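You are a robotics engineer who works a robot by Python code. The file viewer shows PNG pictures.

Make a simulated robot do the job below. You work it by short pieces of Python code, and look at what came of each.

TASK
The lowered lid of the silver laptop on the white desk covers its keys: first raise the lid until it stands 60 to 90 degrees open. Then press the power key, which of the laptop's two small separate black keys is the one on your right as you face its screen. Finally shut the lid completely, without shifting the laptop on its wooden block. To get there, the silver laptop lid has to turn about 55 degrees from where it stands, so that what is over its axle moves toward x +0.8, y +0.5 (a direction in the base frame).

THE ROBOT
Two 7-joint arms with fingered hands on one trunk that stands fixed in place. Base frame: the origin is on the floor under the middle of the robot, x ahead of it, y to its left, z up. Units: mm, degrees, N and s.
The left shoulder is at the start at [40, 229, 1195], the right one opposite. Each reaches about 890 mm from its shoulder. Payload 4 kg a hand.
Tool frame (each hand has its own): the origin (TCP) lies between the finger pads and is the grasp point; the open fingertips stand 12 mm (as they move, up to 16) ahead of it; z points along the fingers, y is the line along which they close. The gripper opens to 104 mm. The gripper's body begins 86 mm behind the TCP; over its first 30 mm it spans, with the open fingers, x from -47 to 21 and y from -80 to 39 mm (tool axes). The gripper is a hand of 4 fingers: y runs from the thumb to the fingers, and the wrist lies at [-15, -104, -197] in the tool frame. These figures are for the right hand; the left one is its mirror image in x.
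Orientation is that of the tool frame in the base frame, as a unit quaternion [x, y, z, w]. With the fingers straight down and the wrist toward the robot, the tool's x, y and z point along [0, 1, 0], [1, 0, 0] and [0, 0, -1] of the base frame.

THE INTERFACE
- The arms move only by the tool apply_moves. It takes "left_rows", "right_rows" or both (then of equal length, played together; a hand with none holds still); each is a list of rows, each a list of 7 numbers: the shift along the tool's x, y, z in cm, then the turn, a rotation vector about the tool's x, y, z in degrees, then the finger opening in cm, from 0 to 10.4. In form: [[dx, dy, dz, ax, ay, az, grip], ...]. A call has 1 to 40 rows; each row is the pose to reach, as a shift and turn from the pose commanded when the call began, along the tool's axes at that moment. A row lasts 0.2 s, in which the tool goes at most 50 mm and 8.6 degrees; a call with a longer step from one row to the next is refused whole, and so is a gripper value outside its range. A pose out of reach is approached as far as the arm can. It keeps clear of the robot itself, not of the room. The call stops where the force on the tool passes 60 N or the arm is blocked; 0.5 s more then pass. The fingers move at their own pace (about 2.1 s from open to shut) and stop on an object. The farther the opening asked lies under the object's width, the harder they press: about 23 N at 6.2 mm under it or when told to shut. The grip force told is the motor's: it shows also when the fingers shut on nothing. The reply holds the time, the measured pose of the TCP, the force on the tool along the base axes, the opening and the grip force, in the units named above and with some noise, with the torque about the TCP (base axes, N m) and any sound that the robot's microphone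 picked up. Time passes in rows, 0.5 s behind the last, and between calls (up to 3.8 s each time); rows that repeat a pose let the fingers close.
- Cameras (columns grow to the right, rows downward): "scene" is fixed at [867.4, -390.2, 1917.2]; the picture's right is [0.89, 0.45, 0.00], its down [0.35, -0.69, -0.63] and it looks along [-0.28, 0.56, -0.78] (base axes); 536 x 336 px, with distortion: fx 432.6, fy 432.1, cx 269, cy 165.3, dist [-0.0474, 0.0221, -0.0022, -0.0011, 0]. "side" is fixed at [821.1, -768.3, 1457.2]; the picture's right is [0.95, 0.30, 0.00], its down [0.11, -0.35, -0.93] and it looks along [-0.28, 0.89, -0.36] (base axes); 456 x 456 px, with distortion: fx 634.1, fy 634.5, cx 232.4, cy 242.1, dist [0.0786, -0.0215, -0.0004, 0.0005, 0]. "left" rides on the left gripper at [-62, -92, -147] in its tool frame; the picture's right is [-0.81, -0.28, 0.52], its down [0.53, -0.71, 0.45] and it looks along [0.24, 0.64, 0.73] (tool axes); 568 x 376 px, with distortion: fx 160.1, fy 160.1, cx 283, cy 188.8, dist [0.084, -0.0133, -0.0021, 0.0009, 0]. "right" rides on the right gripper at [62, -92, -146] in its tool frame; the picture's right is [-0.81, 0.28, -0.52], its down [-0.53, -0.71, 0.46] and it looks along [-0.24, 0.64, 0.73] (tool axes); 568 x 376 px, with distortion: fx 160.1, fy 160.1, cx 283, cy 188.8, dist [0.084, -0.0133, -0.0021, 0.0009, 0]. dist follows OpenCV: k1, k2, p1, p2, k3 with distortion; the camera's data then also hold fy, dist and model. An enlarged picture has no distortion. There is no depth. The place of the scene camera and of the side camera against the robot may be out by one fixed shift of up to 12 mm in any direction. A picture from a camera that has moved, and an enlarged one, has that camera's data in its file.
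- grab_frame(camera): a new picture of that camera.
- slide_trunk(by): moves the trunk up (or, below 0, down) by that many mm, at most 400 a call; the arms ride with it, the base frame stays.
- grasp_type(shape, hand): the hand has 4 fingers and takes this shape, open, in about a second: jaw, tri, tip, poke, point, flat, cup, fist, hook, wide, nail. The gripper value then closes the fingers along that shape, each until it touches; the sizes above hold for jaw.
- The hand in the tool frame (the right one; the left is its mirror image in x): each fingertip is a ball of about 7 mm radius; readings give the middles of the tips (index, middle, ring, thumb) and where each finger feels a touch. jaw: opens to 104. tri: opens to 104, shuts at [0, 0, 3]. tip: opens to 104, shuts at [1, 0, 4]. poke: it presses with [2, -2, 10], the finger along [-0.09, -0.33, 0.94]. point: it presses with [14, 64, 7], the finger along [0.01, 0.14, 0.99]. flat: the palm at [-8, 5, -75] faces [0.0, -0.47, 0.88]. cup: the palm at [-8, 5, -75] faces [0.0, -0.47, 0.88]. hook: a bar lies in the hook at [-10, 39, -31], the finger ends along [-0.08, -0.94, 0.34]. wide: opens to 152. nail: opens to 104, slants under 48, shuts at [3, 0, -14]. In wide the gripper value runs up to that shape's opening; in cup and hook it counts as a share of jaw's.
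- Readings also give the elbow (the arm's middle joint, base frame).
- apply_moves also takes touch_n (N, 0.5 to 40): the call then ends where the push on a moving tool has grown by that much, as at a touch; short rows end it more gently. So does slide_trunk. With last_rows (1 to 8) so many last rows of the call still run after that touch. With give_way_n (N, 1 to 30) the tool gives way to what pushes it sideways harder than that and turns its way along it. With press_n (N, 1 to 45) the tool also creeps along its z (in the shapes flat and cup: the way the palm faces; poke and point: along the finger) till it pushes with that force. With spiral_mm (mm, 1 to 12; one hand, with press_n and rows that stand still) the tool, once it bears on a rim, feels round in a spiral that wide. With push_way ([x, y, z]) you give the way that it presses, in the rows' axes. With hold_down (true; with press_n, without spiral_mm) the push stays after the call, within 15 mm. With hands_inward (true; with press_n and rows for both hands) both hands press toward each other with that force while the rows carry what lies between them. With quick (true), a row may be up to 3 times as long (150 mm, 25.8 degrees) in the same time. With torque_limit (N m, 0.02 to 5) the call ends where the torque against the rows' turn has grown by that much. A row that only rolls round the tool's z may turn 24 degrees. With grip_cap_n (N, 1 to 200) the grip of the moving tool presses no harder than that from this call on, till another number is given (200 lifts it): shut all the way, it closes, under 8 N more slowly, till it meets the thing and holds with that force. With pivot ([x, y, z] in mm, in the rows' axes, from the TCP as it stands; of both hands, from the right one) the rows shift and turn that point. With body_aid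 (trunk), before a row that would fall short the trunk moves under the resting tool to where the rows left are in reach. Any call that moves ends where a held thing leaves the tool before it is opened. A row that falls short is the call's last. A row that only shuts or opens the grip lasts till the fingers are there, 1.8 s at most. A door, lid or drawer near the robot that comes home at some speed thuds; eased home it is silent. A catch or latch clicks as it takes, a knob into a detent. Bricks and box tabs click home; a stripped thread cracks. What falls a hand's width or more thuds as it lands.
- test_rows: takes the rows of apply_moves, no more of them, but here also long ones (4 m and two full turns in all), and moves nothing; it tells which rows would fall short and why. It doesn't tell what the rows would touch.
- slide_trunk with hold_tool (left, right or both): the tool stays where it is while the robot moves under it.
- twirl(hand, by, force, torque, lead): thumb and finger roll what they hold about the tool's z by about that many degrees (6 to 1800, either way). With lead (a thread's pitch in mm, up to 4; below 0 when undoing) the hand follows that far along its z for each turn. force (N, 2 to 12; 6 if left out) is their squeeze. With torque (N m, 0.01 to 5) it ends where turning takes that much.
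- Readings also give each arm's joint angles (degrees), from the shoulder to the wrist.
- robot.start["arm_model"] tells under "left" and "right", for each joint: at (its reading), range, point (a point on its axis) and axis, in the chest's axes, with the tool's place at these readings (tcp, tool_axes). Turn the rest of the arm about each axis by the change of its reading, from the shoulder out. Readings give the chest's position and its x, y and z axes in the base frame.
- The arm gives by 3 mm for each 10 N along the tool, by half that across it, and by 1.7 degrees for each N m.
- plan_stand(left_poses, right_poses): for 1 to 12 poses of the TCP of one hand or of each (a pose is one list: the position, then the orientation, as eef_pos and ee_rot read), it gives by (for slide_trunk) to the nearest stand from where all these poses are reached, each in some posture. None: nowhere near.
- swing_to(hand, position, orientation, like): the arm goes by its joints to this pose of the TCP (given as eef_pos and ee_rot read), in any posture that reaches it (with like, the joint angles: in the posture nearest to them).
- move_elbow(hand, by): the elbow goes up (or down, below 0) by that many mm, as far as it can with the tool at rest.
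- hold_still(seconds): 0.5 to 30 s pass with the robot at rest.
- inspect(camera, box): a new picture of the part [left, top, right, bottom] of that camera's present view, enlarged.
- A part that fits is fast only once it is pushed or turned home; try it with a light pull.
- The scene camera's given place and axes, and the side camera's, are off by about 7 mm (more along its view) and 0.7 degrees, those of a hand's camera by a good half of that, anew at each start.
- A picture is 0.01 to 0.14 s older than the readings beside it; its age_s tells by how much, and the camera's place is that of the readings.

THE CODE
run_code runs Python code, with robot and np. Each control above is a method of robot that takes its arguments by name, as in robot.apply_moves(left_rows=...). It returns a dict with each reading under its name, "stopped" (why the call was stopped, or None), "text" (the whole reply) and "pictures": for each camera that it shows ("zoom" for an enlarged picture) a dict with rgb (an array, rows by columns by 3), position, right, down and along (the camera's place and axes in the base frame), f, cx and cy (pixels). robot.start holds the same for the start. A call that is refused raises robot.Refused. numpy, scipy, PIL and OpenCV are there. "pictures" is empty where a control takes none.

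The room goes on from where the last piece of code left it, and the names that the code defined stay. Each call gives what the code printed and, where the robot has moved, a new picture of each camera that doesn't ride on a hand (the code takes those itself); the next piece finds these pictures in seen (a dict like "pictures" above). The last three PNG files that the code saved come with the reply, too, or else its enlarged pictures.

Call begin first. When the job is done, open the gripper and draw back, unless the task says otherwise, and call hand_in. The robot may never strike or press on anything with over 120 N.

Request:
begin()

```text
The code runs in /workdir/runs/start0.
time: 0.0
left_eef_pos: [475.8, 428.7, 1141.4]
left_ee_rot: [0.709, 0.705, 0.0, -0.003]
left_wrist_force: [0.1, -0.5, -0.3]
left_wrist_torque: [0.01, 0.06, 0.0]
left_opening: 103.6
left_grip_force: 0.1
left_shape: jaw
left_fingertips: [[-6.0, 57.8, 3.2], [10.9, 59.5, 4.1], [28.1, 59.9, -0.2], [0.6, -59.2, 1.4]]
left_joint angles: [47.8, 75.6, -13.0, 114.7, 76.1, -93.8, 26.8]
left_elbow: [129.1, 559.8, 1155.5]
right_eef_pos: [385.2, 2.1, 1204.6]
right_ee_rot: [0.707, 0.707, 0.0, 0.001]
right_wrist_force: [0.4, -0.1, 0.1]
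right_wrist_torque: [-0.02, 0.0, -0.02]
right_opening: 103.7
right_grip_force: 0.0
right_shape: jaw
right_fingertips: [[5.6, 57.7, 3.1], [-10.8, 59.1, 4.6], [-27.9, 59.2, -0.2], [-0.6, -58.8, 2.0]]
right_joint angles: [115.1, 19.0, -71.8, 122.0, -93.1, 108.2, -79.4]
right_elbow: [336.1, -314.0, 1345.8]
trunk travel left (down, up): [-400.0, 107.0]
chest position: [16.2, 0.4, 1192.9]
chest axes: [[0.9999, -0.0005, -0.0135], [0.0005, 1.0, 0.0], [0.0135, 0.0, 0.9999]]
at 0 s; pictures: scene, side
```

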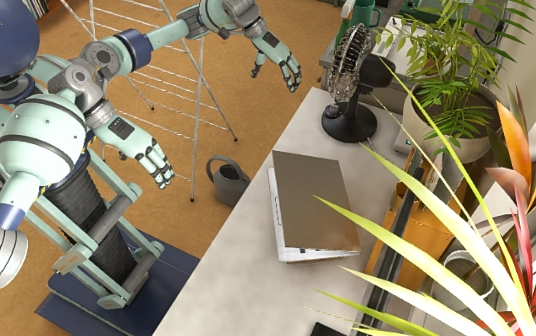

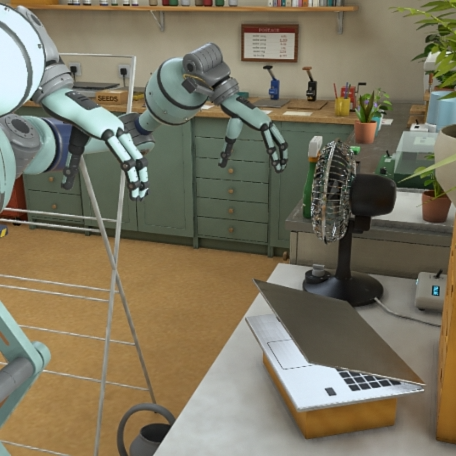

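```python
import numpy as np, cv2
from PIL import Image
print(robot.start.keys())
for k,v in robot.start['pictures'].items():
    print(k,{a:b for a,b in v.items() if a!='rgb'})
def save(p,name,s=1):
    im=Image.fromarray(p['rgb'].astype(np.uint8))
    if s!=1: im=im.resize((int(im.width*s),int(im.height*s)),Image.LANCZOS)
    im.save(name)
z1=robot.inspect(camera='scene',box=[240,130,390,280])['pictures']['zoom']
z2=robot.inspect(camera='side',box=[230,250,450,456])['pictures']['zoom']
for z in (z1,z2): print({a:b for a,b in z.items() if a!='rgb'}, z['rgb'].shape)
save(z1,'z1.png');save(z2,'z2.png')
r=robot.grab_frame(camera='right')['pictures']['right']; save(r,'r.png',2)
print(robot.start['arm_model'])
```

```text
dict_keys(['stopped', 'text', 'time', 'left_eef_pos', 'left_ee_rot', 'left_wrist_force', 'left_wrist_torque', 'left_opening', 'left_grip_force', 'left_shape', 'left_fingertips', 'left_joint angles', 'left_elbow', 'right_eef_pos', 'right_ee_rot', 'right_wrist_force', 'right_wrist_torque', 'right_opening', 'right_grip_force', 'right_shape', 'right_fingertips', 'right_joint angles', 'right_elbow', 'trunk travel left (down, up)', 'chest position', 'chest axes', 'pictures', 'arm_model'])
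scene {'position': array([ 867.4, -390.2, 1917.2]), 'right': array([0.8914, 0.4531, 0.    ]), 'down': array([ 0.3531, -0.6946, -0.6268]), 'along': array([-0.284 ,  0.5588, -0.7792]), 'f': 432.6, 'cx': 269.0, 'cy': 165.3, 'fy': 432.1, 'dist': array([-0.0474,  0.0221, -0.0022, -0.0011,  0.    ]), 'model': 'radial', 'age_s': 0.084}
right {'position': array([ 292.5,   65.3, 1349.8]), 'right': array([ 0.2744, -0.8089,  0.5199]), 'down': array([-0.713 , -0.534 , -0.4544]), 'along': array([ 0.6453, -0.246 , -0.7233]), 'f': 160.1, 'cx': 283.0, 'cy': 188.8, 'fy': 160.1, 'dist': array([ 0.084 , -0.0133, -0.0021,  0.0009,  0.    ]), 'model': 'radial', 'age_s': 0.028}
left {'position': array([ 382.4,  365.1, 1285.7]), 'right': array([-0.281 , -0.8072, -0.519 ]), 'down': array([-0.7132,  0.5375, -0.4499]), 'along': array([ 0.6421,  0.2438, -0.7268]), 'f': 160.1, 'cx': 283.0, 'cy': 188.8, 'fy': 160.1, 'dist': array([ 0.084 , -0.0133, -0.0021,  0.0009,  0.    ]), 'model': 'radial', 'age_s': 0.035}
side {'position': array([ 821.1, -768.3, 1457.2]), 'right': array([0.9547, 0.2975, 0.    ]), 'down': array([ 0.108 , -0.3467, -0.9317]), 'along': array([-0.2772,  0.8896, -0.3631]), 'f': 634.1, 'cx': 232.4, 'cy': 242.1, 'fy': 634.5, 'dist': array([ 0.0786, -0.0215, -0.0004,  0.0005,  0.    ]), 'model': 'radial', 'age_s': 0.066}
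{'position': array([ 867.4, -390.2, 1917.2]), 'right': array([0.8914, 0.4531, 0.    ]), 'down': array([ 0.3531, -0.6946, -0.6268]), 'along': array([-0.284 ,  0.5588, -0.7792]), 'f': 948.0, 'cx': 166.0, 'cy': 77.6, 'age_s': 0.084} (332, 536, 3)
{'position': array([ 821.1, -768.3, 1457.2]), 'right': array([0.9547, 0.2975, 0.    ]), 'down': array([ 0.108 , -0.3467, -0.9317]), 'along': array([-0.2772,  0.8896, -0.3631]), 'f': 1326.1, 'cx': 5.0, 'cy': -2.0, 'age_s': 0.066} (456, 456, 3)
{'left': {'at': [47.81, 75.63, -13.01, 114.67, 76.06, -93.76, 26.78], 'range': [[-66.0, 170.0], [-23.0, 147.0], [-147.0, 147.0], [2.0, 144.0], [-164.0, 164.0], [-115.0, 115.0], [-172.0, 172.0]], 'point': [[23.9, 157.9, 0.7], [23.9, 228.8, 0.7], [43.2, 329.0, -16.3], [112.6, 560.9, -38.0], [194.3, 541.0, 25.6], [335.2, 443.4, 154.6], [369.3, 443.5, 111.4]], 'axis': [[0.0, -1.0, 0.0], [0.6616, 0.0, 0.7499], [-0.1861, -0.9687, 0.1642], [0.5588, -0.2418, -0.7933], [-0.6567, 0.4551, -0.6014], [-0.3569, -0.89, -0.2838], [-0.6198, -0.0017, 0.7848]], 'slides': [False, False, False, False, False, False, False], 'tcp': [444.1, 429.0, -40.3], 'tool_axes': [[0.0037, 1.0, 0.0051], [0.9997, -0.0039, 0.0227], [0.0227, 0.005, -0.9997]]}, 'right': {'at': [115.09, 18.96, -71.84, 121.96, -93.12, 108.16, -79.43], 'range': [[-66.0, 170.0], [-23.0, 147.0], [-147.0, 147.0], [2.0, 144.0], [-164.0, 164.0], [-115.0, 115.0], [-172.0, 172.0]], 'point': [[23.9, -158.0, 0.7], [23.9, -229.0, 0.7], [111.9, -262.5, 43.3], [321.4, -313.6, 155.4], [312.3, -213.1, 186.3], [241.5, -12.7, 215.0], [275.8, -12.8, 172.0]], 'axis': [[0.0, -1.0, 0.0], [0.4362, 0.0, -0.8998], [0.851, -0.3249, 0.4126], [-0.5056, -0.2948, 0.8108], [-0.3301, 0.9344, 0.1338], [-0.7684, -0.1837, -0.613], [0.6238, -0.0012, -0.7816]], 'slides': [False, False,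 False, False, False, False, False], 'tcp': [351.4, 2.0, 20.7], 'tool_axes': [[0.0006, 1.0, -0.0011], [0.9996, -0.0006, 0.0279], [0.0279, -0.0011, -0.9996]]}}
at 0 s; pictures: z1.png, z2.png, r.png
```

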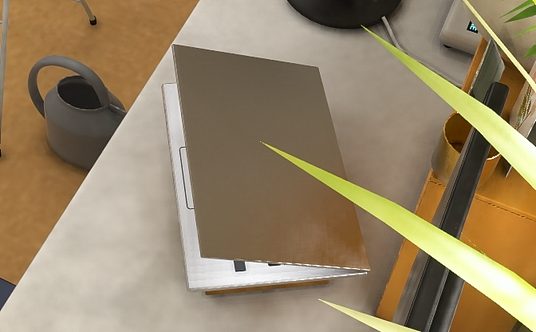

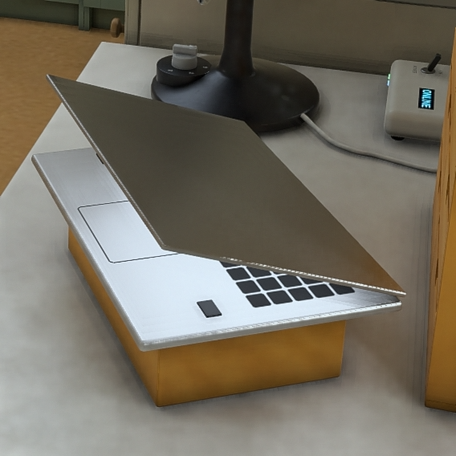

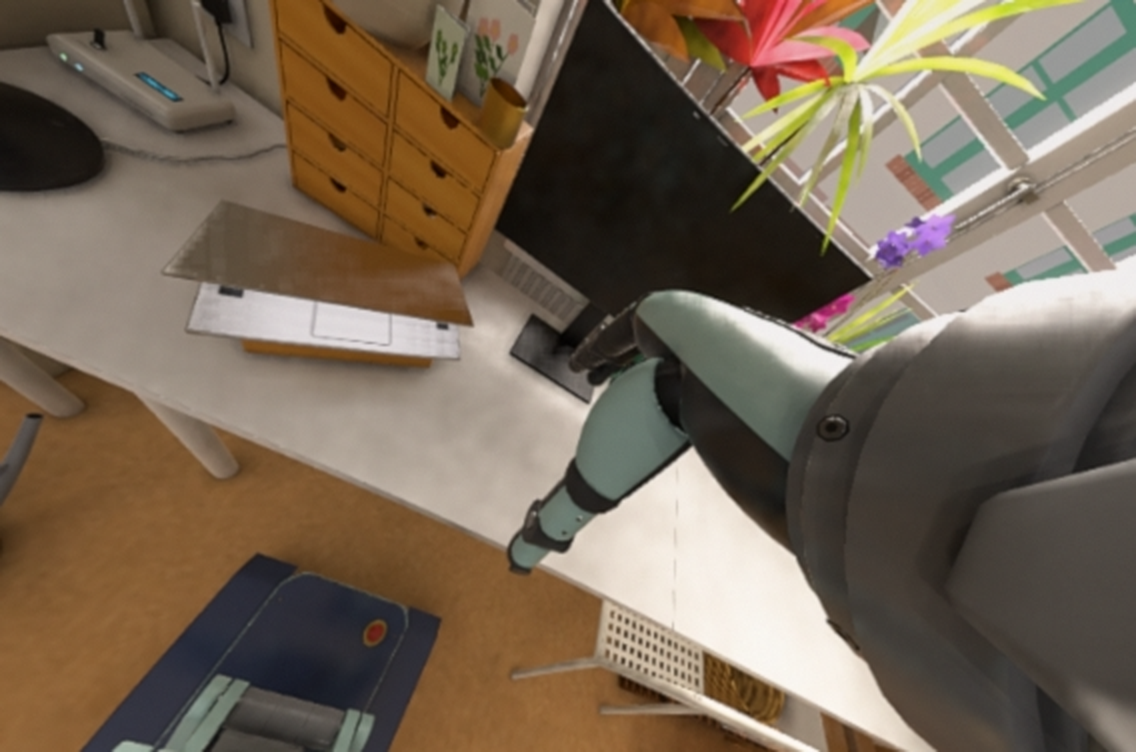

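```python
l=robot.grab_frame(camera='left')['pictures']['left']; save(l,'l.png',2)
z3=robot.inspect(camera='right',box=[70,85,250,205])['pictures']['zoom']
print({a:b for a,b in z3.items() if a!='rgb'}, z3['rgb'].shape)
save(z3,'z3.png',2)
```

```text
{'position': array([ 292.5,   65.3, 1349.8]), 'right': array([ 0.2744, -0.8089,  0.5199]), 'down': array([-0.713 , -0.534 , -0.4544]), 'along': array([ 0.6453, -0.246 , -0.7233]), 'f': 518.8, 'cx': 651.6, 'cy': 324.0, 'age_s': 0.028} (377, 568, 3)
at 0 s; pictures: l.png, z3.png
```

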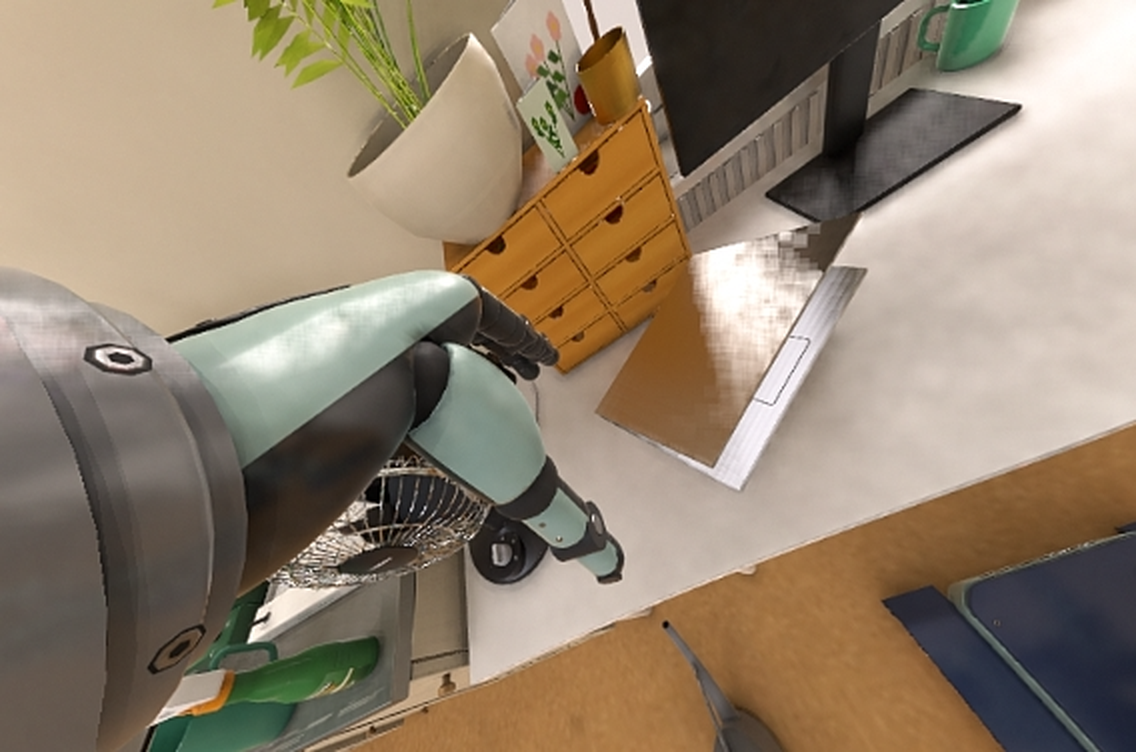

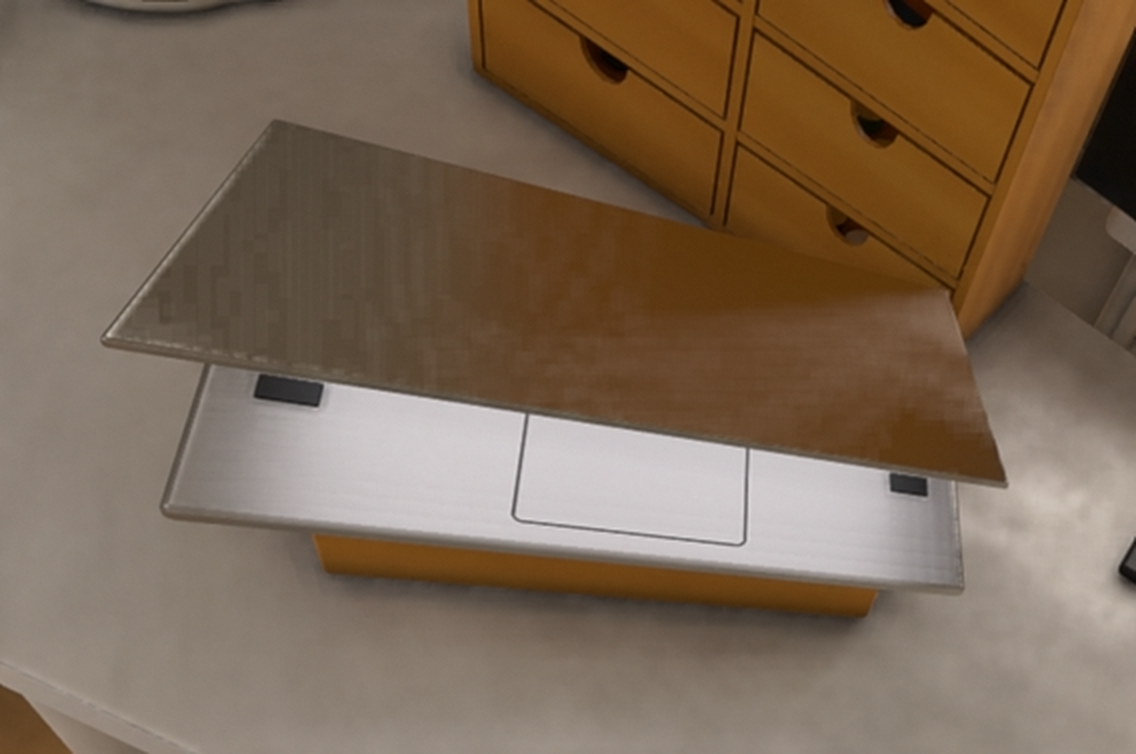

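```python
z4=robot.inspect(camera='left',box=[280,95,450,255])['pictures']['zoom']
print({a:b for a,b in z4.items() if a!='rgb'}, z4['rgb'].shape)
save(z4,'z4.png',2)
save(z1,'z1.png',2);save(z2,'z2.png',2)
```

```text
{'position': array([ 382.4,  365.1, 1285.7]), 'right': array([-0.281 , -0.8072, -0.519 ]), 'down': array([-0.7132,  0.5375, -0.4499]), 'along': array([ 0.6421,  0.2438, -0.7268]), 'f': 384.9, 'cx': 100.0, 'cy': 219.1, 'age_s': 0.035} (377, 568, 3)
at 0 s; pictures: z4.png, z1.png, z2.png
```

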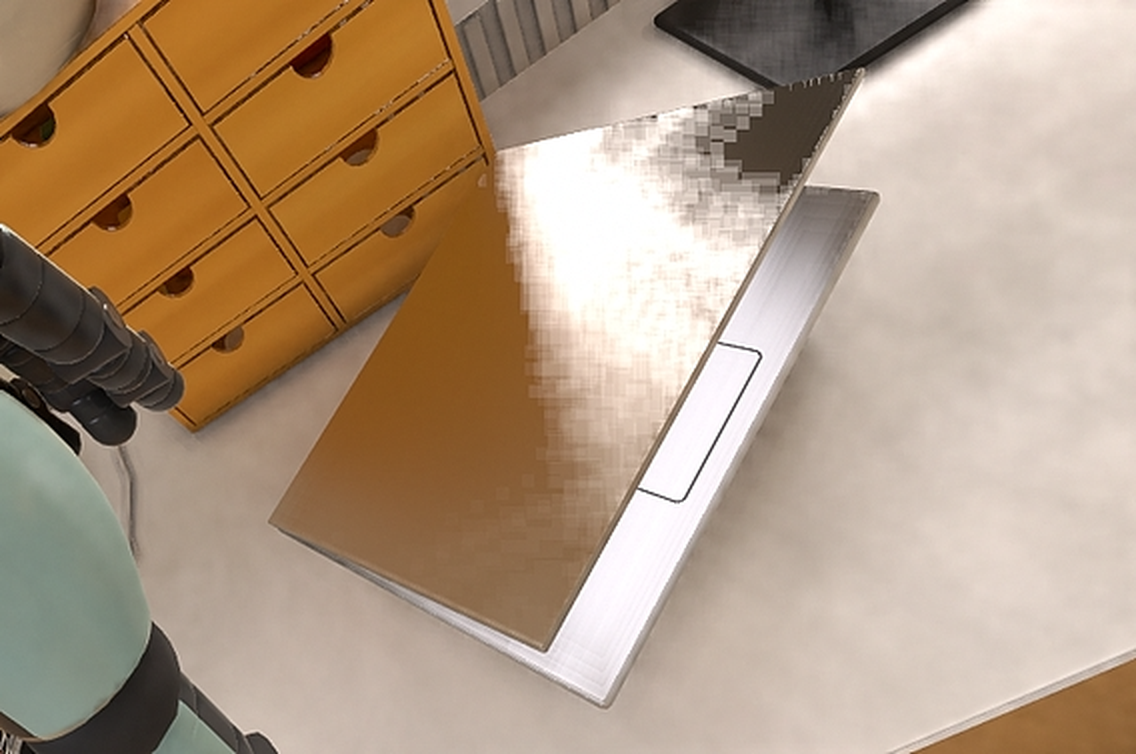

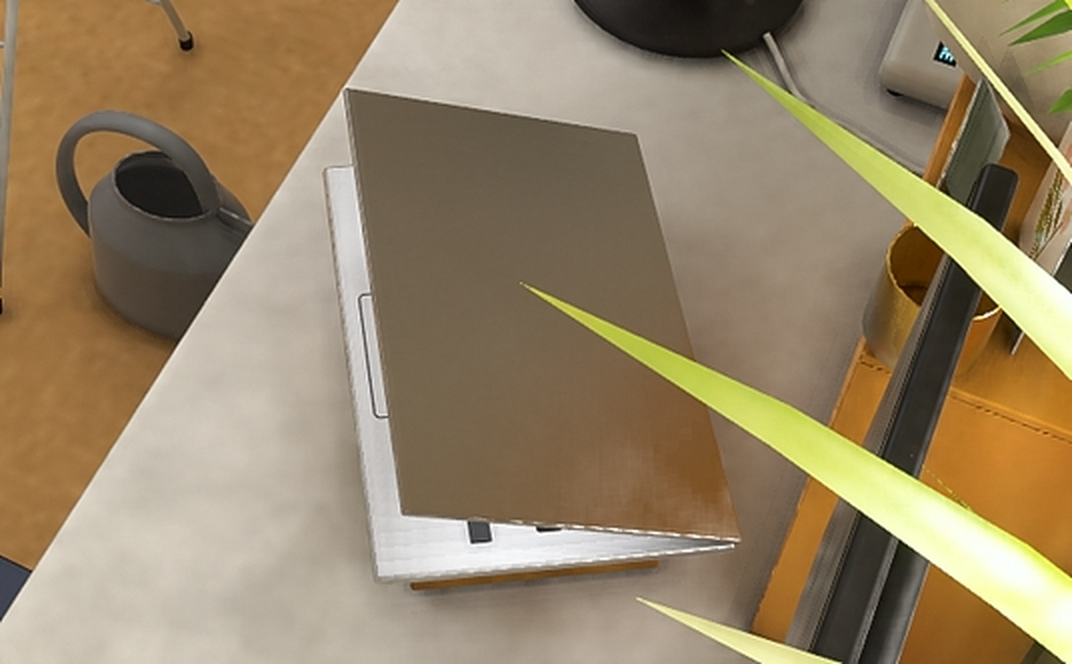

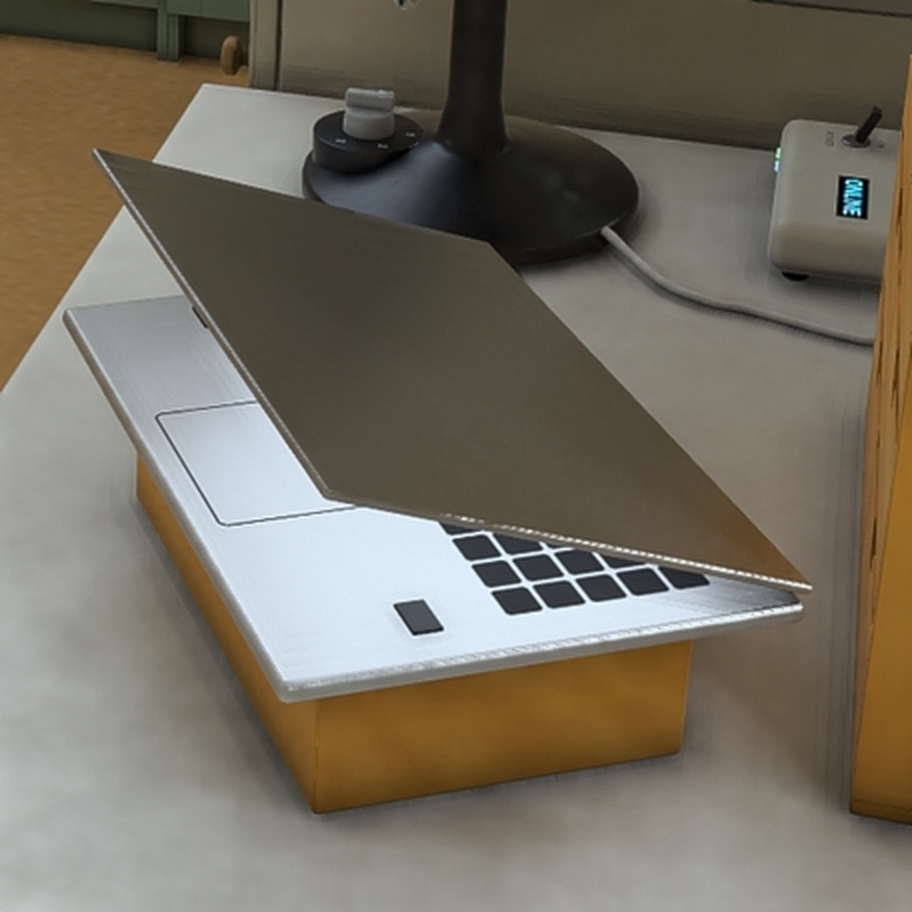

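```python
from scipy.spatial.transform import Rotation as Rot
from scipy.optimize import least_squares
np.set_printoptions(precision=2,suppress=True,linewidth=150)
def ray(p,u,v,s=1):
    u=(u+0.5)/s-0.5; v=(v+0.5)/s-0.5
    if 'dist' in p:
        K=np.array([[p['f'],0,p['cx']],[0,p.get('fy',p['f']),p['cy']],[0,0,1]])
        x,y=cv2.undistortPoints(np.array([[[u,v]]],float),K,np.array(p['dist']))[0,0]
    else: x,y=(u-p['cx'])/p['f'],(v-p['cy'])/p['f']
    d=x*p['right']+y*p['down']+p['along']
    return np.array(p['position'],float),d/np.linalg.norm(d)
def proj(p,X,s=1):
    d=np.array(X)-p['position']; x=d@p['right']/(d@p['along']); y=d@p['down']/(d@p['along'])
    if 'dist' in p:
        k1,k2,p1,p2,k3=p['dist']; r2=x*x+y*y; c=1+k1*r2+k2*r2*r2
        x,y=x*c+2*p1*x*y+p2*(r2+2*x*x), y*c+p1*(r2+2*y*y)+2*p2*x*y
    return (np.array([p['f']*x+p['cx'],p.get('fy',p['f'])*y+p['cy']])+0.5)*s-0.5
def tri(rays):
    A=np.zeros((3,3));b=np.zeros(3)
    for o,d in rays:
        M=np.eye(3)-np.outer(d,d);A+=M;b+=M@o
    X=np.linalg.solve(A,b)
    return X,[round(float(np.linalg.norm(np.cross(X-o,d))),1) for o,d in rays]
cams=[z1,z2,z3,z4]
obs={'LL':[(346,89),(94,150),(103,341),(546,650)],
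'LR':[(402,513),(327,495),(1007,485),(864,69)],
'HL':[(637,134),(487,242),(275,121),(270,522)],
'HR':[(739,541),(812,586),(948,292),None],
'BL':[(325,168),(64,312),(163,510),(608,705)],
'BR':[(377,579),(285,688),(963,587),(880,193)],
'KRf':[(481,542),(428,632),None,None],
'KRc':[(470,543),(413,634),(927,494),None],
'TPl':[(359,295),(156,415),(513,520),(684,503)],
'TPr':[(375,418),(222,526),(745,546),(763,352)],
'BkR':[(735,547),(803,606),None,None],
'blkFR':[(413,589),(316,813),(866,617),None],
}
P0={}
for k,o in obs.items():
    X,e=tri([ray(c,*uv,2) for c,uv in zip(cams,o) if uv]); P0[k]=X; print(k,X,e)
def adj(c,q):
    R=Rot.from_rotvec(np.radians(q[3:])).as_matrix()
    d=dict(c); d['position']=c['position']+q[:3]
    for k in('right','down','along'): d[k]=R@c[k]
    return d
keys=list(obs)
def res(x):
    q=x[:24].reshape(4,6); X=x[24:].reshape(-1,3); r=[]
    for i,c in enumerate(cams):
        ca=adj(c,q[i]); sg=(7,0.5) if i<2 else (3,0.3)
        r+=list(q[i,:3]/sg[0])+list(q[i,3:]/sg[1])
        for j,k in enumerate(keys):
            if obs[k][i]: r+=list((proj(ca,X[j],2)-obs[k][i])/1.5)
    return r
s=least_squares(res,np.r_[np.zeros(24),np.concatenate([P0[k] for k in keys])])
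Q=s.x[:24].reshape(4,6);print(Q,s.cost)
P=dict(zip(keys,s.x[24:].reshape(-1,3)))
for k in P: print(k,P[k])
for a,b in [('LL','LR'),('HL','HR'),('BL','BR'),('LL','HL'),('LR','HR'),('BR','BkR')]:
    d=P[b]-P[a];print(a,b,np.linalg.norm(d),d/np.linalg.norm(d),np.degrees(np.arctan2(d[1],d[0])),np.degrees(np.arcsin(d[2]/np.linalg.norm(d))))
```

```text
LL [493.63 378.84 914.56] [10.5, 12.9, 4.1, 4.0]
LR [666.71 100.4  916.8 ] [6.6, 10.5, 5.9, 7.1]
HL [675.82 494.21 835.78] [13.5, 12.7, 7.2, 4.2]
HR [850.08 219.61 832.64] [9.5, 9.7, 5.7]
BL [481.4  369.96 828.35] [10.9, 13.3, 3.8, 4.2]
BR [654.75  93.65 831.27] [6.9, 10.9, 4.8, 7.3]
KRf [703.9  155.28 823.68] [7.9, 7.9]
KRc [698.23 146.86 827.  ] [8.0, 8.6, 3.1]
TPl [552.79 279.16 831.76] [9.3, 12.7, 4.3, 5.1]
TPr [604.75 196.15 832.34] [8.1, 11.5, 4.8, 5.4]
BkR [849.23 227.31 818.84] [8.3, 8.3]
blkFR [662.29 143.75 732.2 ] [8.2, 9.2, 5.0]
[[-1.16  5.55 -3.73 -0.48  0.05 -0.57]
 [-0.45  2.68  3.07 -0.06  0.29  0.5 ]
 [-2.65 -3.76  5.28  0.35 -0.26 -0.14]
 [ 2.94  2.25 -5.16  0.22  0.09  0.16]] 14.759234752657589
LL [492.82 378.94 915.71]
LR [665.9  101.16 916.54]
HL [674.12 492.42 838.06]
HR [846.93 213.08 840.18]
BL [480.72 370.34 829.04]
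BR [653.78  94.38 830.91]
KRf [701.55 145.23 832.85]
KRc [696.1  142.02 833.11]
TPl [551.95 279.92 831.99]
TPr [603.86 197.1  832.25]
BkR [844.92 213.94 829.71]
blkFR [660.29 139.16 738.63]
LL LR 327.2924089041698 [ 0.53 -0.85  0.  ] -58.07388407801178 0.1442239395145228
HL HR 328.4755064039073 [ 0.53 -0.85  0.01] -58.25799222473871 0.3708912300078629
BL BR 325.7457243710974 [ 0.53 -0.85  0.01] -57.90706329413064 0.32885317495059824
LL HL 227.5449875780332 [ 0.8   0.5  -0.34] 32.04308465948089 -19.954336513210716
LR HR 226.1108408680692 [ 0.8   0.49 -0.34] 31.727192745091283 -19.735315731045596
BR BkR 225.45814851705492 [ 0.85  0.53 -0.01] 32.027483806362 -0.30420336644684487
at 0 s; pictures: none, as the robot has not moved
```

```python
S=robot.start['pictures']
print('fan',tri([ray(S['scene'],348,62),ray(S['side'],335,190)]))
print('fan base',tri([ray(S['scene'],349,122),ray(S['side'],342,287)]))
print('drawer top corner',tri([ray(r,500,150,2),ray(l,642,104,2)]))
print('drawer bottom left',tri([ray(r,294,187,2),ray(l,562,373,2)]))
print('drawer bottom right',tri([ray(r,462,276,2),ray(S['side'],437,440)]))
for uv in [(730,212),(825,252),(742,148)]:
    print('leaf',uv,tri([ray(r,*uv,2),ray(z1,520,283,2)]),tri([ray(r,*uv,2),ray(z1,723,50,2)]))
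yaw=np.radians(32.0)
U=np.array([np.cos(yaw),np.sin(yaw),0]);V=np.array([-np.sin(yaw),np.cos(yaw),0]);Z=np.array([0,0,1.])
H=np.array([759.0,352.0,835.0])
def L(X): d=np.array(X)-H; return np.array([d@U,d@V,d[2]])
def W(a,b,c): return H+a*U+b*V+c*Z
for k in P: print(k,L(P[k]))
def Rp(pitch,dyaw=0):
    p=np.radians(pitch)
    z=np.cos(p)*U-np.sin(p)*Z; y=np.sin(p)*U+np.cos(p)*Z; x=np.cross(y,z)
    return Rot.from_euler('z',dyaw,degrees=True)*Rot.from_matrix(np.c_[x,y,z])
state={'last':robot.start}
def cur(h='left'):
    s=state['last']; return np.array(s[h+'_eef_pos'],float),Rot.from_quat(s[h+'_ee_rot'])
def torow(p0,R0,p,R,g): return list(R0.inv().apply(p-p0)/10)+list(np.degrees((R0.inv()*R).as_rotvec()))+[g]
def lidpt(ang,rad,off,v=0):
    a=np.radians(ang); e=-np.cos(a)*U+np.sin(a)*Z; n=np.sin(a)*U+np.cos(a)*Z
    return H+rad*e+off*n+v*V
thumb=np.array([0,-59.5,2.])
p0,R0=cur()
for pitch0 in (10,20):
    poses=[]
    R=Rp(pitch0); poses.append((lidpt(20,280,-25)-R.apply(thumb),R))
    for a in (20,35,50,65,76):
        R=Rp(pitch0+(a-20)*0.75); poses.append((lidpt(a,205,-8)-R.apply(thumb),R))
    t=robot.test_rows(left_rows=[torow(p0,R0,p,R,10.4) for p,R in poses]); print(t['text'])
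    print(robot.plan_stand(left_poses=[list(p)+list(R.as_quat()) for p,R in poses])['text'])
```

```text
fan (array([ 589.56,  782.31, 1001.16]), [20.1, 20.1])
fan base (array([627.99, 785.47, 732.72]), [15.2, 15.2])
drawer top corner (array([ 856.49,  212.02, 1084.47]), [4.8, 4.8])
drawer bottom left (array([876.89, 553.33, 735.84]), [9.5, 9.5])
drawer bottom right (array([894.23, 199.8 , 755.58]), [14.4, 14.4])
leaf (730, 212) (array([ 720.76,  -25.81, 1288.5 ]), [55.3, 55.3]) (array([ 742.4 ,   10.24, 1330.7 ]), [113.4, 113.4])
leaf (825, 252) (array([ 707.53,  -86.9 , 1334.05]), [89.0, 89.0]) (array([ 724.91,  -55.83, 1376.23]), [140.6, 140.6])
leaf (742, 148) (array([ 736.71,  -14.94, 1314.13]), [28.9, 28.9]) (array([ 763.93,   20.61, 1352.62]), [85.7, 85.7])
LL [-211.46  163.9    80.71]
LR [-211.88 -163.39   81.54]
HL [  2.43 164.06   3.06]
HR [   0.95 -164.4     5.18]
BL [-226.28  163.02   -5.96]
BR [-225.75 -162.72   -4.09]
KRf [-158.3  -144.91   -2.15]
KRc [-164.62 -144.74   -1.89]
TPl [-213.78   48.6    -3.01]
TPr [-213.65  -49.15   -2.75]
BkR [  -0.3  -162.61   -5.29]
blkFR [-196.5  -128.19  -96.37]
every row is in reach
left fingertips at the last pose, as now bent (base frame): [[789.0, 366.0, 1104.0], [782.0, 381.0, 1104.0], [771.0, 395.0, 1107.0], [708.0, 322.0, 1032.0]]
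by: 0.0
every row is in reach
left fingertips at the last pose, as now bent (base frame): [[799.0, 372.0, 1087.0], [791.0, 387.0, 1086.0], [781.0, 401.0, 1090.0], [708.0, 322.0, 1032.0]]
by: 0.0
at 0 s; pictures: scene, side
```

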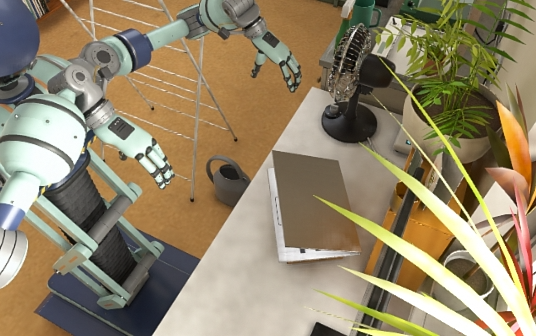

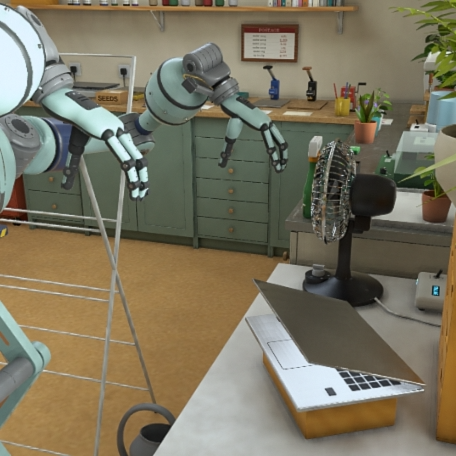

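```python
def show(s,h='left'):
    print('t',s['time'],'stopped',s['stopped'],'pos',s[h+'_eef_pos'],'L',L(s[h+'_eef_pos']),'F',s[h+'_wrist_force'],'T',s[h+'_wrist_torque'],'open',s[h+'_opening'],'j',s[h+'_joint angles'],'elb',s[h+'_elbow'])
def path_rows(wps,g,h='left',step=30,astep=6,base=None):
    p0,R0=base if base else cur(h); rows=[]; pa,Ra=p0,R0
    for p,R in wps:
        rv=(Ra.inv()*R).as_rotvec()
        n=max(1,int(np.ceil(max(np.linalg.norm(p-pa)/step,np.degrees(np.linalg.norm(rv))/astep))))
        for i in range(1,n+1):
            rows.append(torow(p0,R0,pa+(p-pa)*i/n,Ra*Rot.from_rotvec(rv*i/n),g))
        pa,Ra=p,R
    return rows
def go(wps,g,h='left',step=30,astep=6,hold=0,base=None,**kw):
    rows=path_rows(wps,g,h,step,astep,base); rows+= [rows[-1]]*hold
    s=robot.apply_moves(**{h+'_rows':rows},**kw); state['last']=s; show(s,h); return s
for uv in [(193,199),(235,139)]:
    o,d=ray(S['scene'],*uv); print(o-d*o[2]/d[2])
R=Rp(15)
s=go([(W(-310,0,210),R)],10.4,step=20,astep=4)
print(s['text'])
```

```text
[-89.13 593.06  -0.  ]
[-104.15 1072.69    0.  ]
t 2.5 stopped None pos [484.0, 329.7, 1102.6] L [-245.03  126.82  267.6 ] F [-0.3, 0.3, -0.1] T [0.01, -0.03, -0.01] open 103.6 j [34.4, 69.3, -20.7, 146.1, 27.0, -91.0, 59.8] elb [137.7, 549.2, 1103.0]
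time: 2.5
left_eef_pos: [484.0, 329.7, 1102.6]
left_ee_rot: [0.615, 0.744, 0.231, 0.124]
left_wrist_force: [-0.3, 0.3, -0.1]
left_wrist_torque: [0.01, -0.03, -0.01]
left_opening: 103.6
left_grip_force: 0.0
left_shape: jaw
left_fingertips: [[-6.0, 57.8, 3.2], [10.9, 59.5, 4.1], [28.1, 59.9, -0.2], [0.6, -59.2, 1.4]]
left_joint angles: [34.4, 69.3, -20.7, 146.1, 27.0, -91.0, 59.8]
left_elbow: [137.7, 549.2, 1103.0]
left hand out of reach, approached as far as the arm can: row 9 (row 9: joint 4 at its end (1 is at the shoulder); short by 6.0 mm and 2.0 degrees)
right_eef_pos: [384.1, 1.1, 1204.6]
right_ee_rot: [0.707, 0.707, -0.001, 0.0]
right_wrist_force: [-0.1, 0.4, -0.8]
right_wrist_torque: [-0.02, 0.02, 0.02]
right_opening: 103.7
right_grip_force: 0.0
right_shape: jaw
right_fingertips: [[5.6, 57.7, 3.1], [-10.8, 59.1, 4.6], [-27.9, 59.2, -0.2], [-0.6, -58.8, 2.0]]
right_joint angles: [115.0, 19.1, -71.9, 122.1, -93.2, 108.2, -79.5]
right_elbow: [338.7, -312.7, 1345.6]
left joints allow a turn about the tool's z of: [250.0, -30.0]
trunk travel left (down, up): [-400.0, 107.0]
chest position: [16.0, 0.5, 1192.9]
chest axes: [[0.9999, -0.0004, -0.0133], [0.0004, 1.0, -0.0001], [0.0133, 0.0001, 0.9999]]
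at 2 s; pictures: scene, side
```

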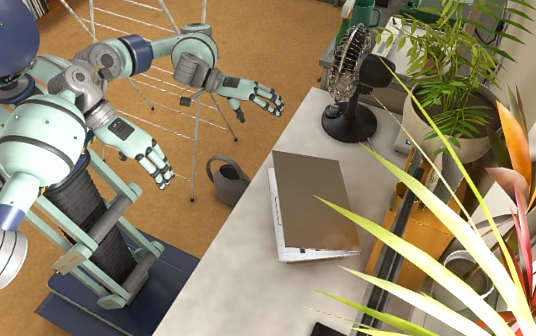

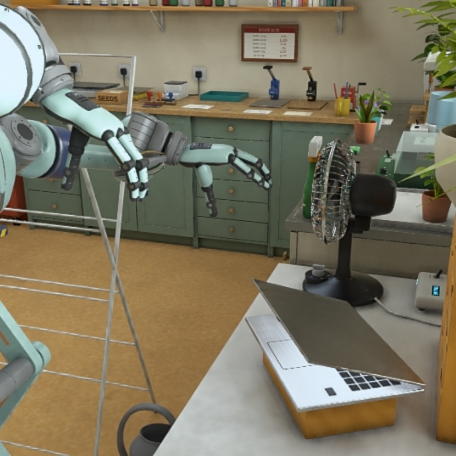

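```python
R=Rp(15)
pre=lidpt(20,285,-28)-R.apply(thumb); print(pre,L(pre))
wps=[(W(-255,60,190),Rp(45,-10)),(pre,R)]
rows=path_rows(wps,10.4,step=20,astep=4); print(len(rows))
print(robot.test_rows(left_rows=rows)['text'])
for p,Rr in wps: print(L(p+Rr.apply(thumb)), p+Rr.apply([15,-104,-197]))
```

```text
[535.18 212.14 964.15] [-263.92   -0.    129.15]
14
left hand would fall short: row 1, 2, 3 (row 1: joint 4 at its end (1 is at the shoulder); short by 8.0 mm and 2.0 degrees; another posture of the arm reaches the last pose; with body_aid the robot looks for a place from which the rows are in reach)
left fingertips at the last pose, as now bent (base frame): [[552.0, 219.0, 1020.0], [544.0, 234.0, 1020.0], [531.0, 246.0, 1022.0], [523.0, 207.0, 907.0]]
[-295.04   67.06  146.51] [ 307.99  201.93 1090.76]
[-277.39    0.     71.16] [343.03 109.76 914.69]
at 2 s; pictures: scene, side
```

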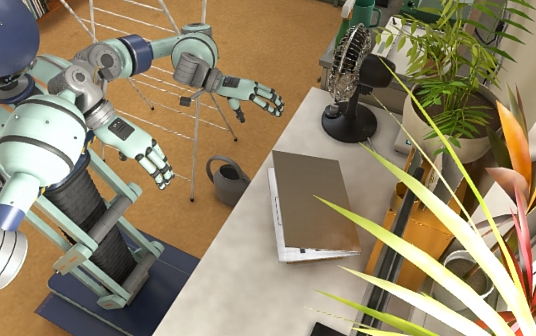

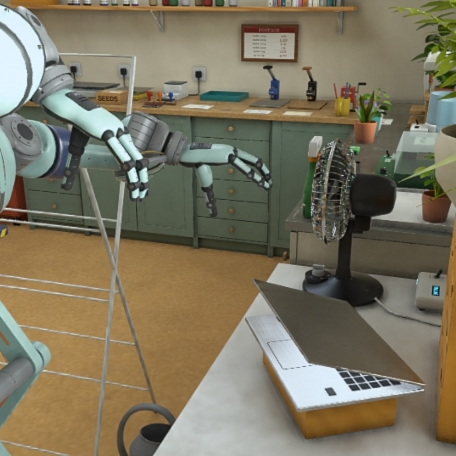

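```python
for wp in [(W(-215,80,215),Rp(48,-15)),(W(-200,70,220),Rp(45,-15)),(W(-230,80,200),Rp(48,-20))]:
    wps=[wp,(W(-235,20,165),Rp(25,-8)),(pre,R)]
    rows=path_rows(wps,10.4,step=25,astep=5)
    arc=[(lidpt(a,205,-8)-Rp(15+(a-20)*0.75).apply(thumb),Rp(15+(a-20)*0.75)) for a in (20,30,40,50,60,70,77)]
    rows2=path_rows(wps+arc,10.4,step=40,astep=8)
    print(len(rows),robot.test_rows(left_rows=rows)['text'][:260])
    print(len(rows2),robot.test_rows(left_rows=rows2)['text'][:260])
    for p,Rr in wps: print(L(p+Rr.apply(thumb)), p+Rr.apply([15,-104,-197]))
```

```text
12 every row is in reach
left fingertips at the last pose, as now bent (base frame): [[552.0, 219.0, 1020.0], [544.0, 234.0, 1020.0], [531.0, 246.0, 1022.0], [523.0, 207.0, 907.0]]
17 every row is in reach
left fingertips at the last pose, as now bent (base frame): [[798.0, 375.0, 1096.0], [790.0, 390.0, 1095.0], [780.0, 403.0, 1099.0], [711.0, 326.0, 1034.0]]
[-256.42   91.1   173.7 ] [ 329.92  259.12 1126.81]
[-258.11   23.25  110.23] [339.75 167.64 989.  ]
[-277.39    0.     71.16] [343.03 109.76 914.69]
12 every row is in reach
left fingertips at the last pose, as now bent (base frame): [[552.0, 219.0, 1020.0], [544.0, 234.0, 1020.0], [531.0, 246.0, 1022.0], [523.0, 207.0, 907.0]]
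17 every row is in reach
left fingertips at the last pose, as now bent (base frame): [[798.0, 375.0, 1096.0], [790.0, 390.0, 1095.0], [780.0, 403.0, 1099.0], [711.0, 326.0, 1034.0]]
[-239.27   80.52  176.51] [ 344.37  257.5  1120.76]
[-258.11   23.25  110.23] [339.75 167.64 989.  ]
[-277.39    0.     71.16] [343.03 109.76 914.69]
13 every row is in reach
left fingertips at the last pose, as now bent (base frame): [[552.0, 219.0, 1020.0], [544.0, 234.0, 1020.0], [531.0, 246.0, 1022.0], [523.0, 207.0, 907.0]]
18 every row is in reach
left fingertips at the last pose, as now bent (base frame): [[798.0, 375.0, 1096.0], [790.0, 390.0, 1095.0], [780.0, 403.0, 1099.0], [711.0, 326.0, 1034.0]]
[-270.29   94.67  158.7 ] [ 313.9   269.16 1111.81]
[-258.11   23.25  110.23] [339.75 167.64 989.  ]
[-277.39    0.     71.16] [343.03 109.76 914.69]
at 2 s; pictures: scene, side
```

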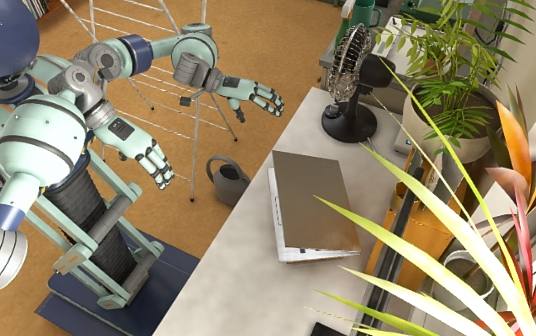

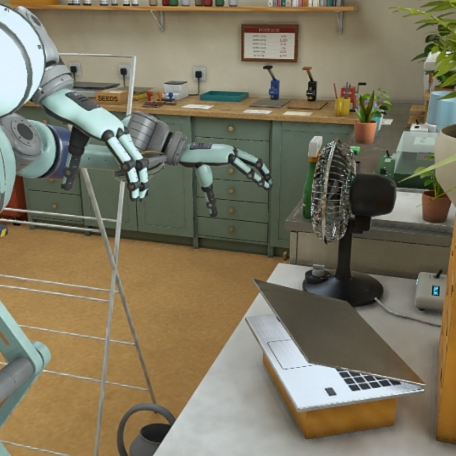

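```python
wps=[(W(-215,80,215),Rp(48,-15)),(W(-235,20,165),Rp(25,-8)),(pre,R)]
s=go(wps,10.4,step=15,astep=3)
l=robot.grab_frame(camera='left')['pictures']['left']; save(l,'l.png',2)
r=robot.grab_frame(camera='right')['pictures']['right']; save(r,'r.png',2)
zs=robot.inspect(camera='side',box=[100,180,376,456])['pictures']['zoom']; save(zs,'zs.png',2)
```

```text
t 7.5 stopped None pos [533.0, 213.0, 963.6] L [-265.32    1.88  128.6 ] F [0.5, -0.3, 0.1] T [-0.02, 0.01, 0.0] open 103.6 j [18.9, 29.7, -56.6, 112.7, -80.8, -89.4, 83.2] elb [156.3, 377.7, 904.9]
at 8 s; pictures: scene, side, l.png, r.png, zs.png
```

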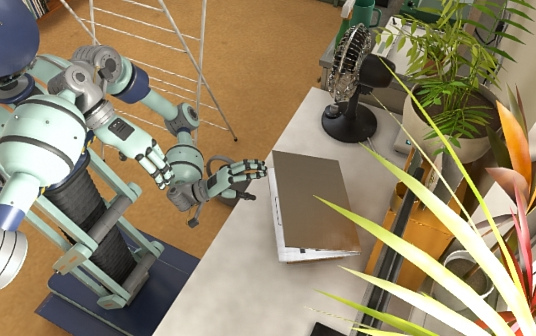

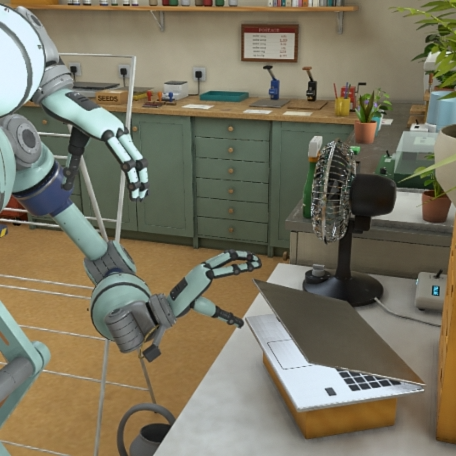

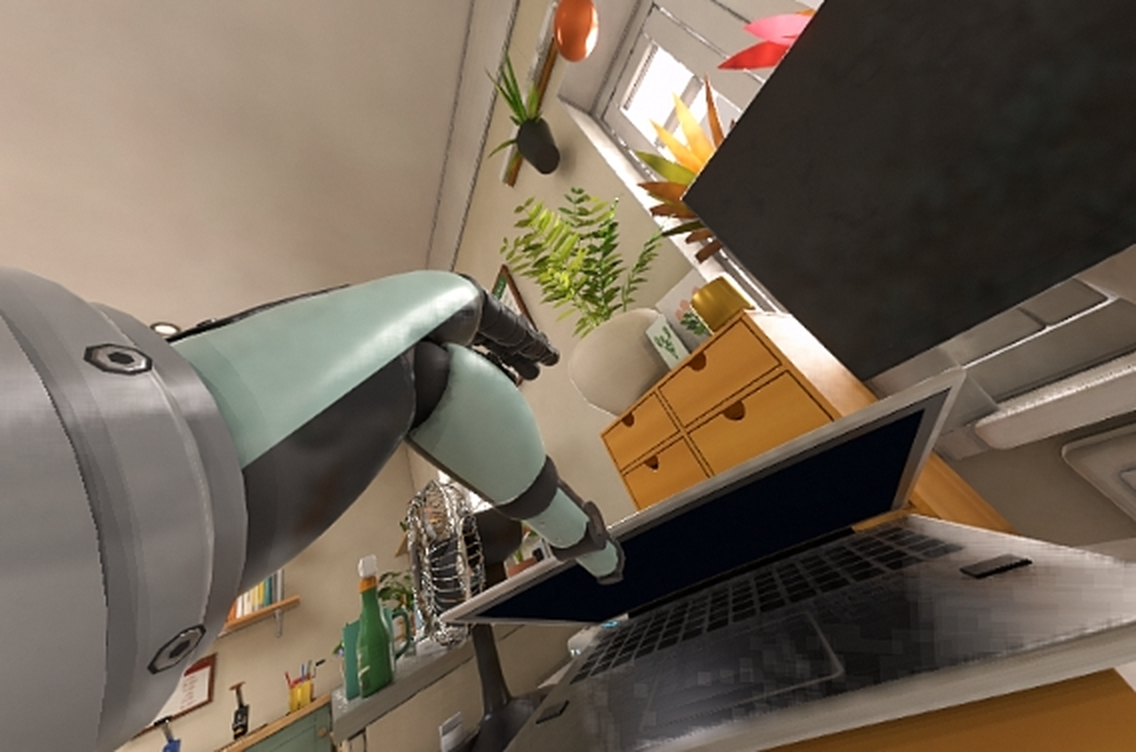

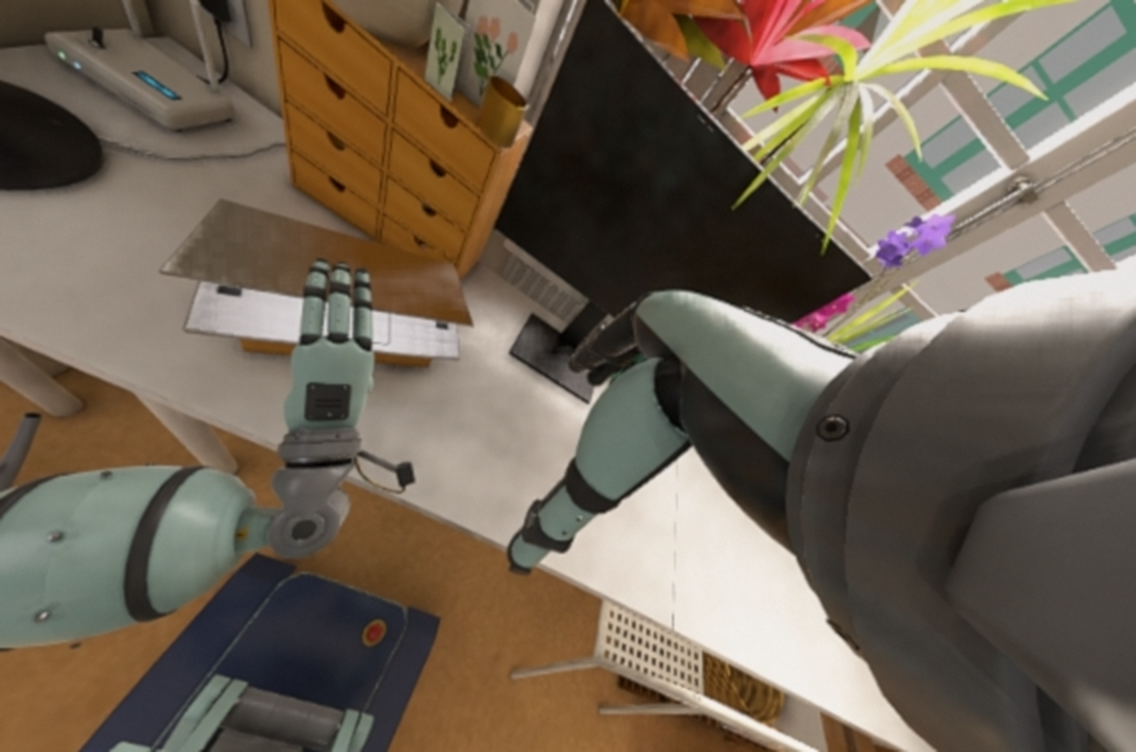

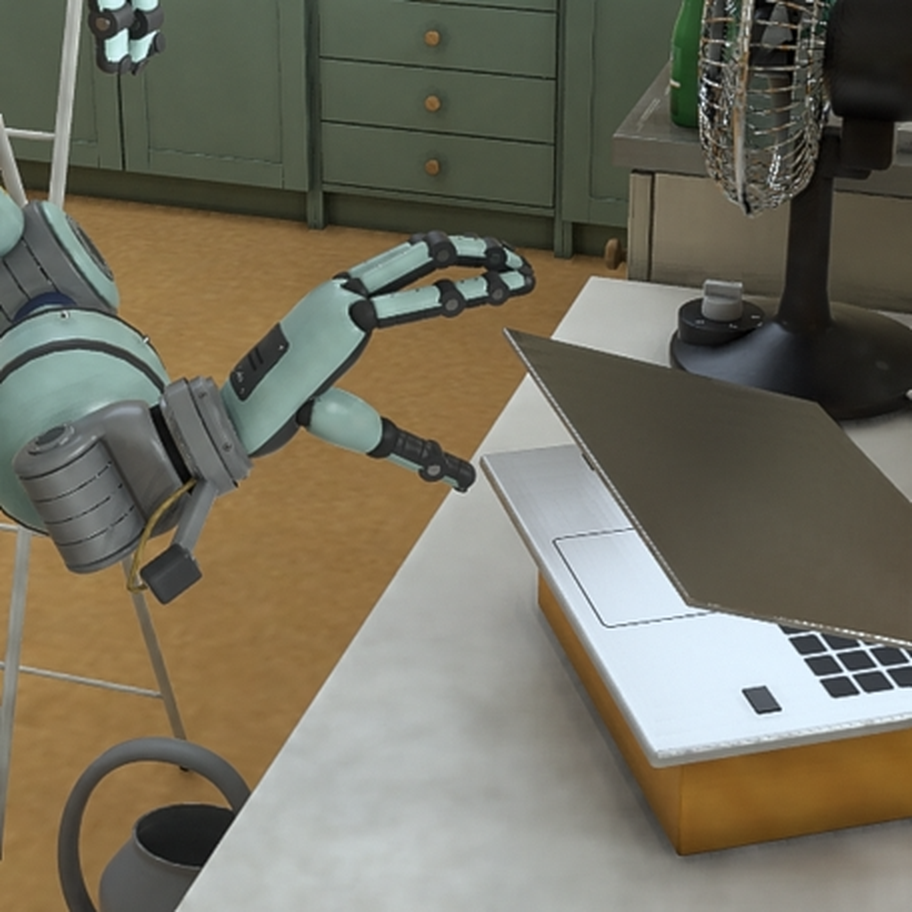

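```python
p,Rr=cur(); th=p+Rr.apply([0.6,-59.2,1.4]); print(th,L(th))
print('thumb in side zoom',proj(adj(zs,Q[1]),th,2),proj(zs,th,2))
print('thumb in left',proj(l,th,2))
for k in ('LL','LR','KRf','KRc','BkR','HR'): print(k,proj(l,P[k],2),proj(adj(l,Q[3]),P[k],2))
z5=robot.inspect(camera='left',box=[400,165,568,315])['pictures']['zoom']; save(z5,'z5.png',2)
z6=robot.inspect(camera='left',box=[205,240,375,376])['pictures']['zoom']; save(z6,'z6.png',2)
for k in ('LR','KRf','KRc','BkR','HR'): print(k,proj(z5,P[k],2))
for k in ('LL','TPl','HL'): print(k,proj(z6,P[k],2))
```

```text
[520.99 206.15 906.02] [-279.13    2.44   71.02]
thumb in side zoom [465.06 478.17] [444.1 469.6]
thumb in left [608.63 550.94]
LL [449.16 610.35] [445.8  604.97]
LR [935.76 371.03] [931.76 358.66]
KRf [995.56 549.21] [993.2  538.44]
KRc [1003.37  551.2 ] [1000.95  540.11]
BkR [901.54 512.05] [900.45 505.66]
HR [892.48 499.57] [891.33 493.27]
LR [630.79 105.7 ]
KRf [754.9  537.87]
KRc [771.81 541.98]
BkR [549.38 455.64]
HR [529.81 425.62]
LL [188.38 374.07]
TPl [738.02 654.82]
HL [617.05 404.62]
at 8 s; pictures: z5.png, z6.png
```

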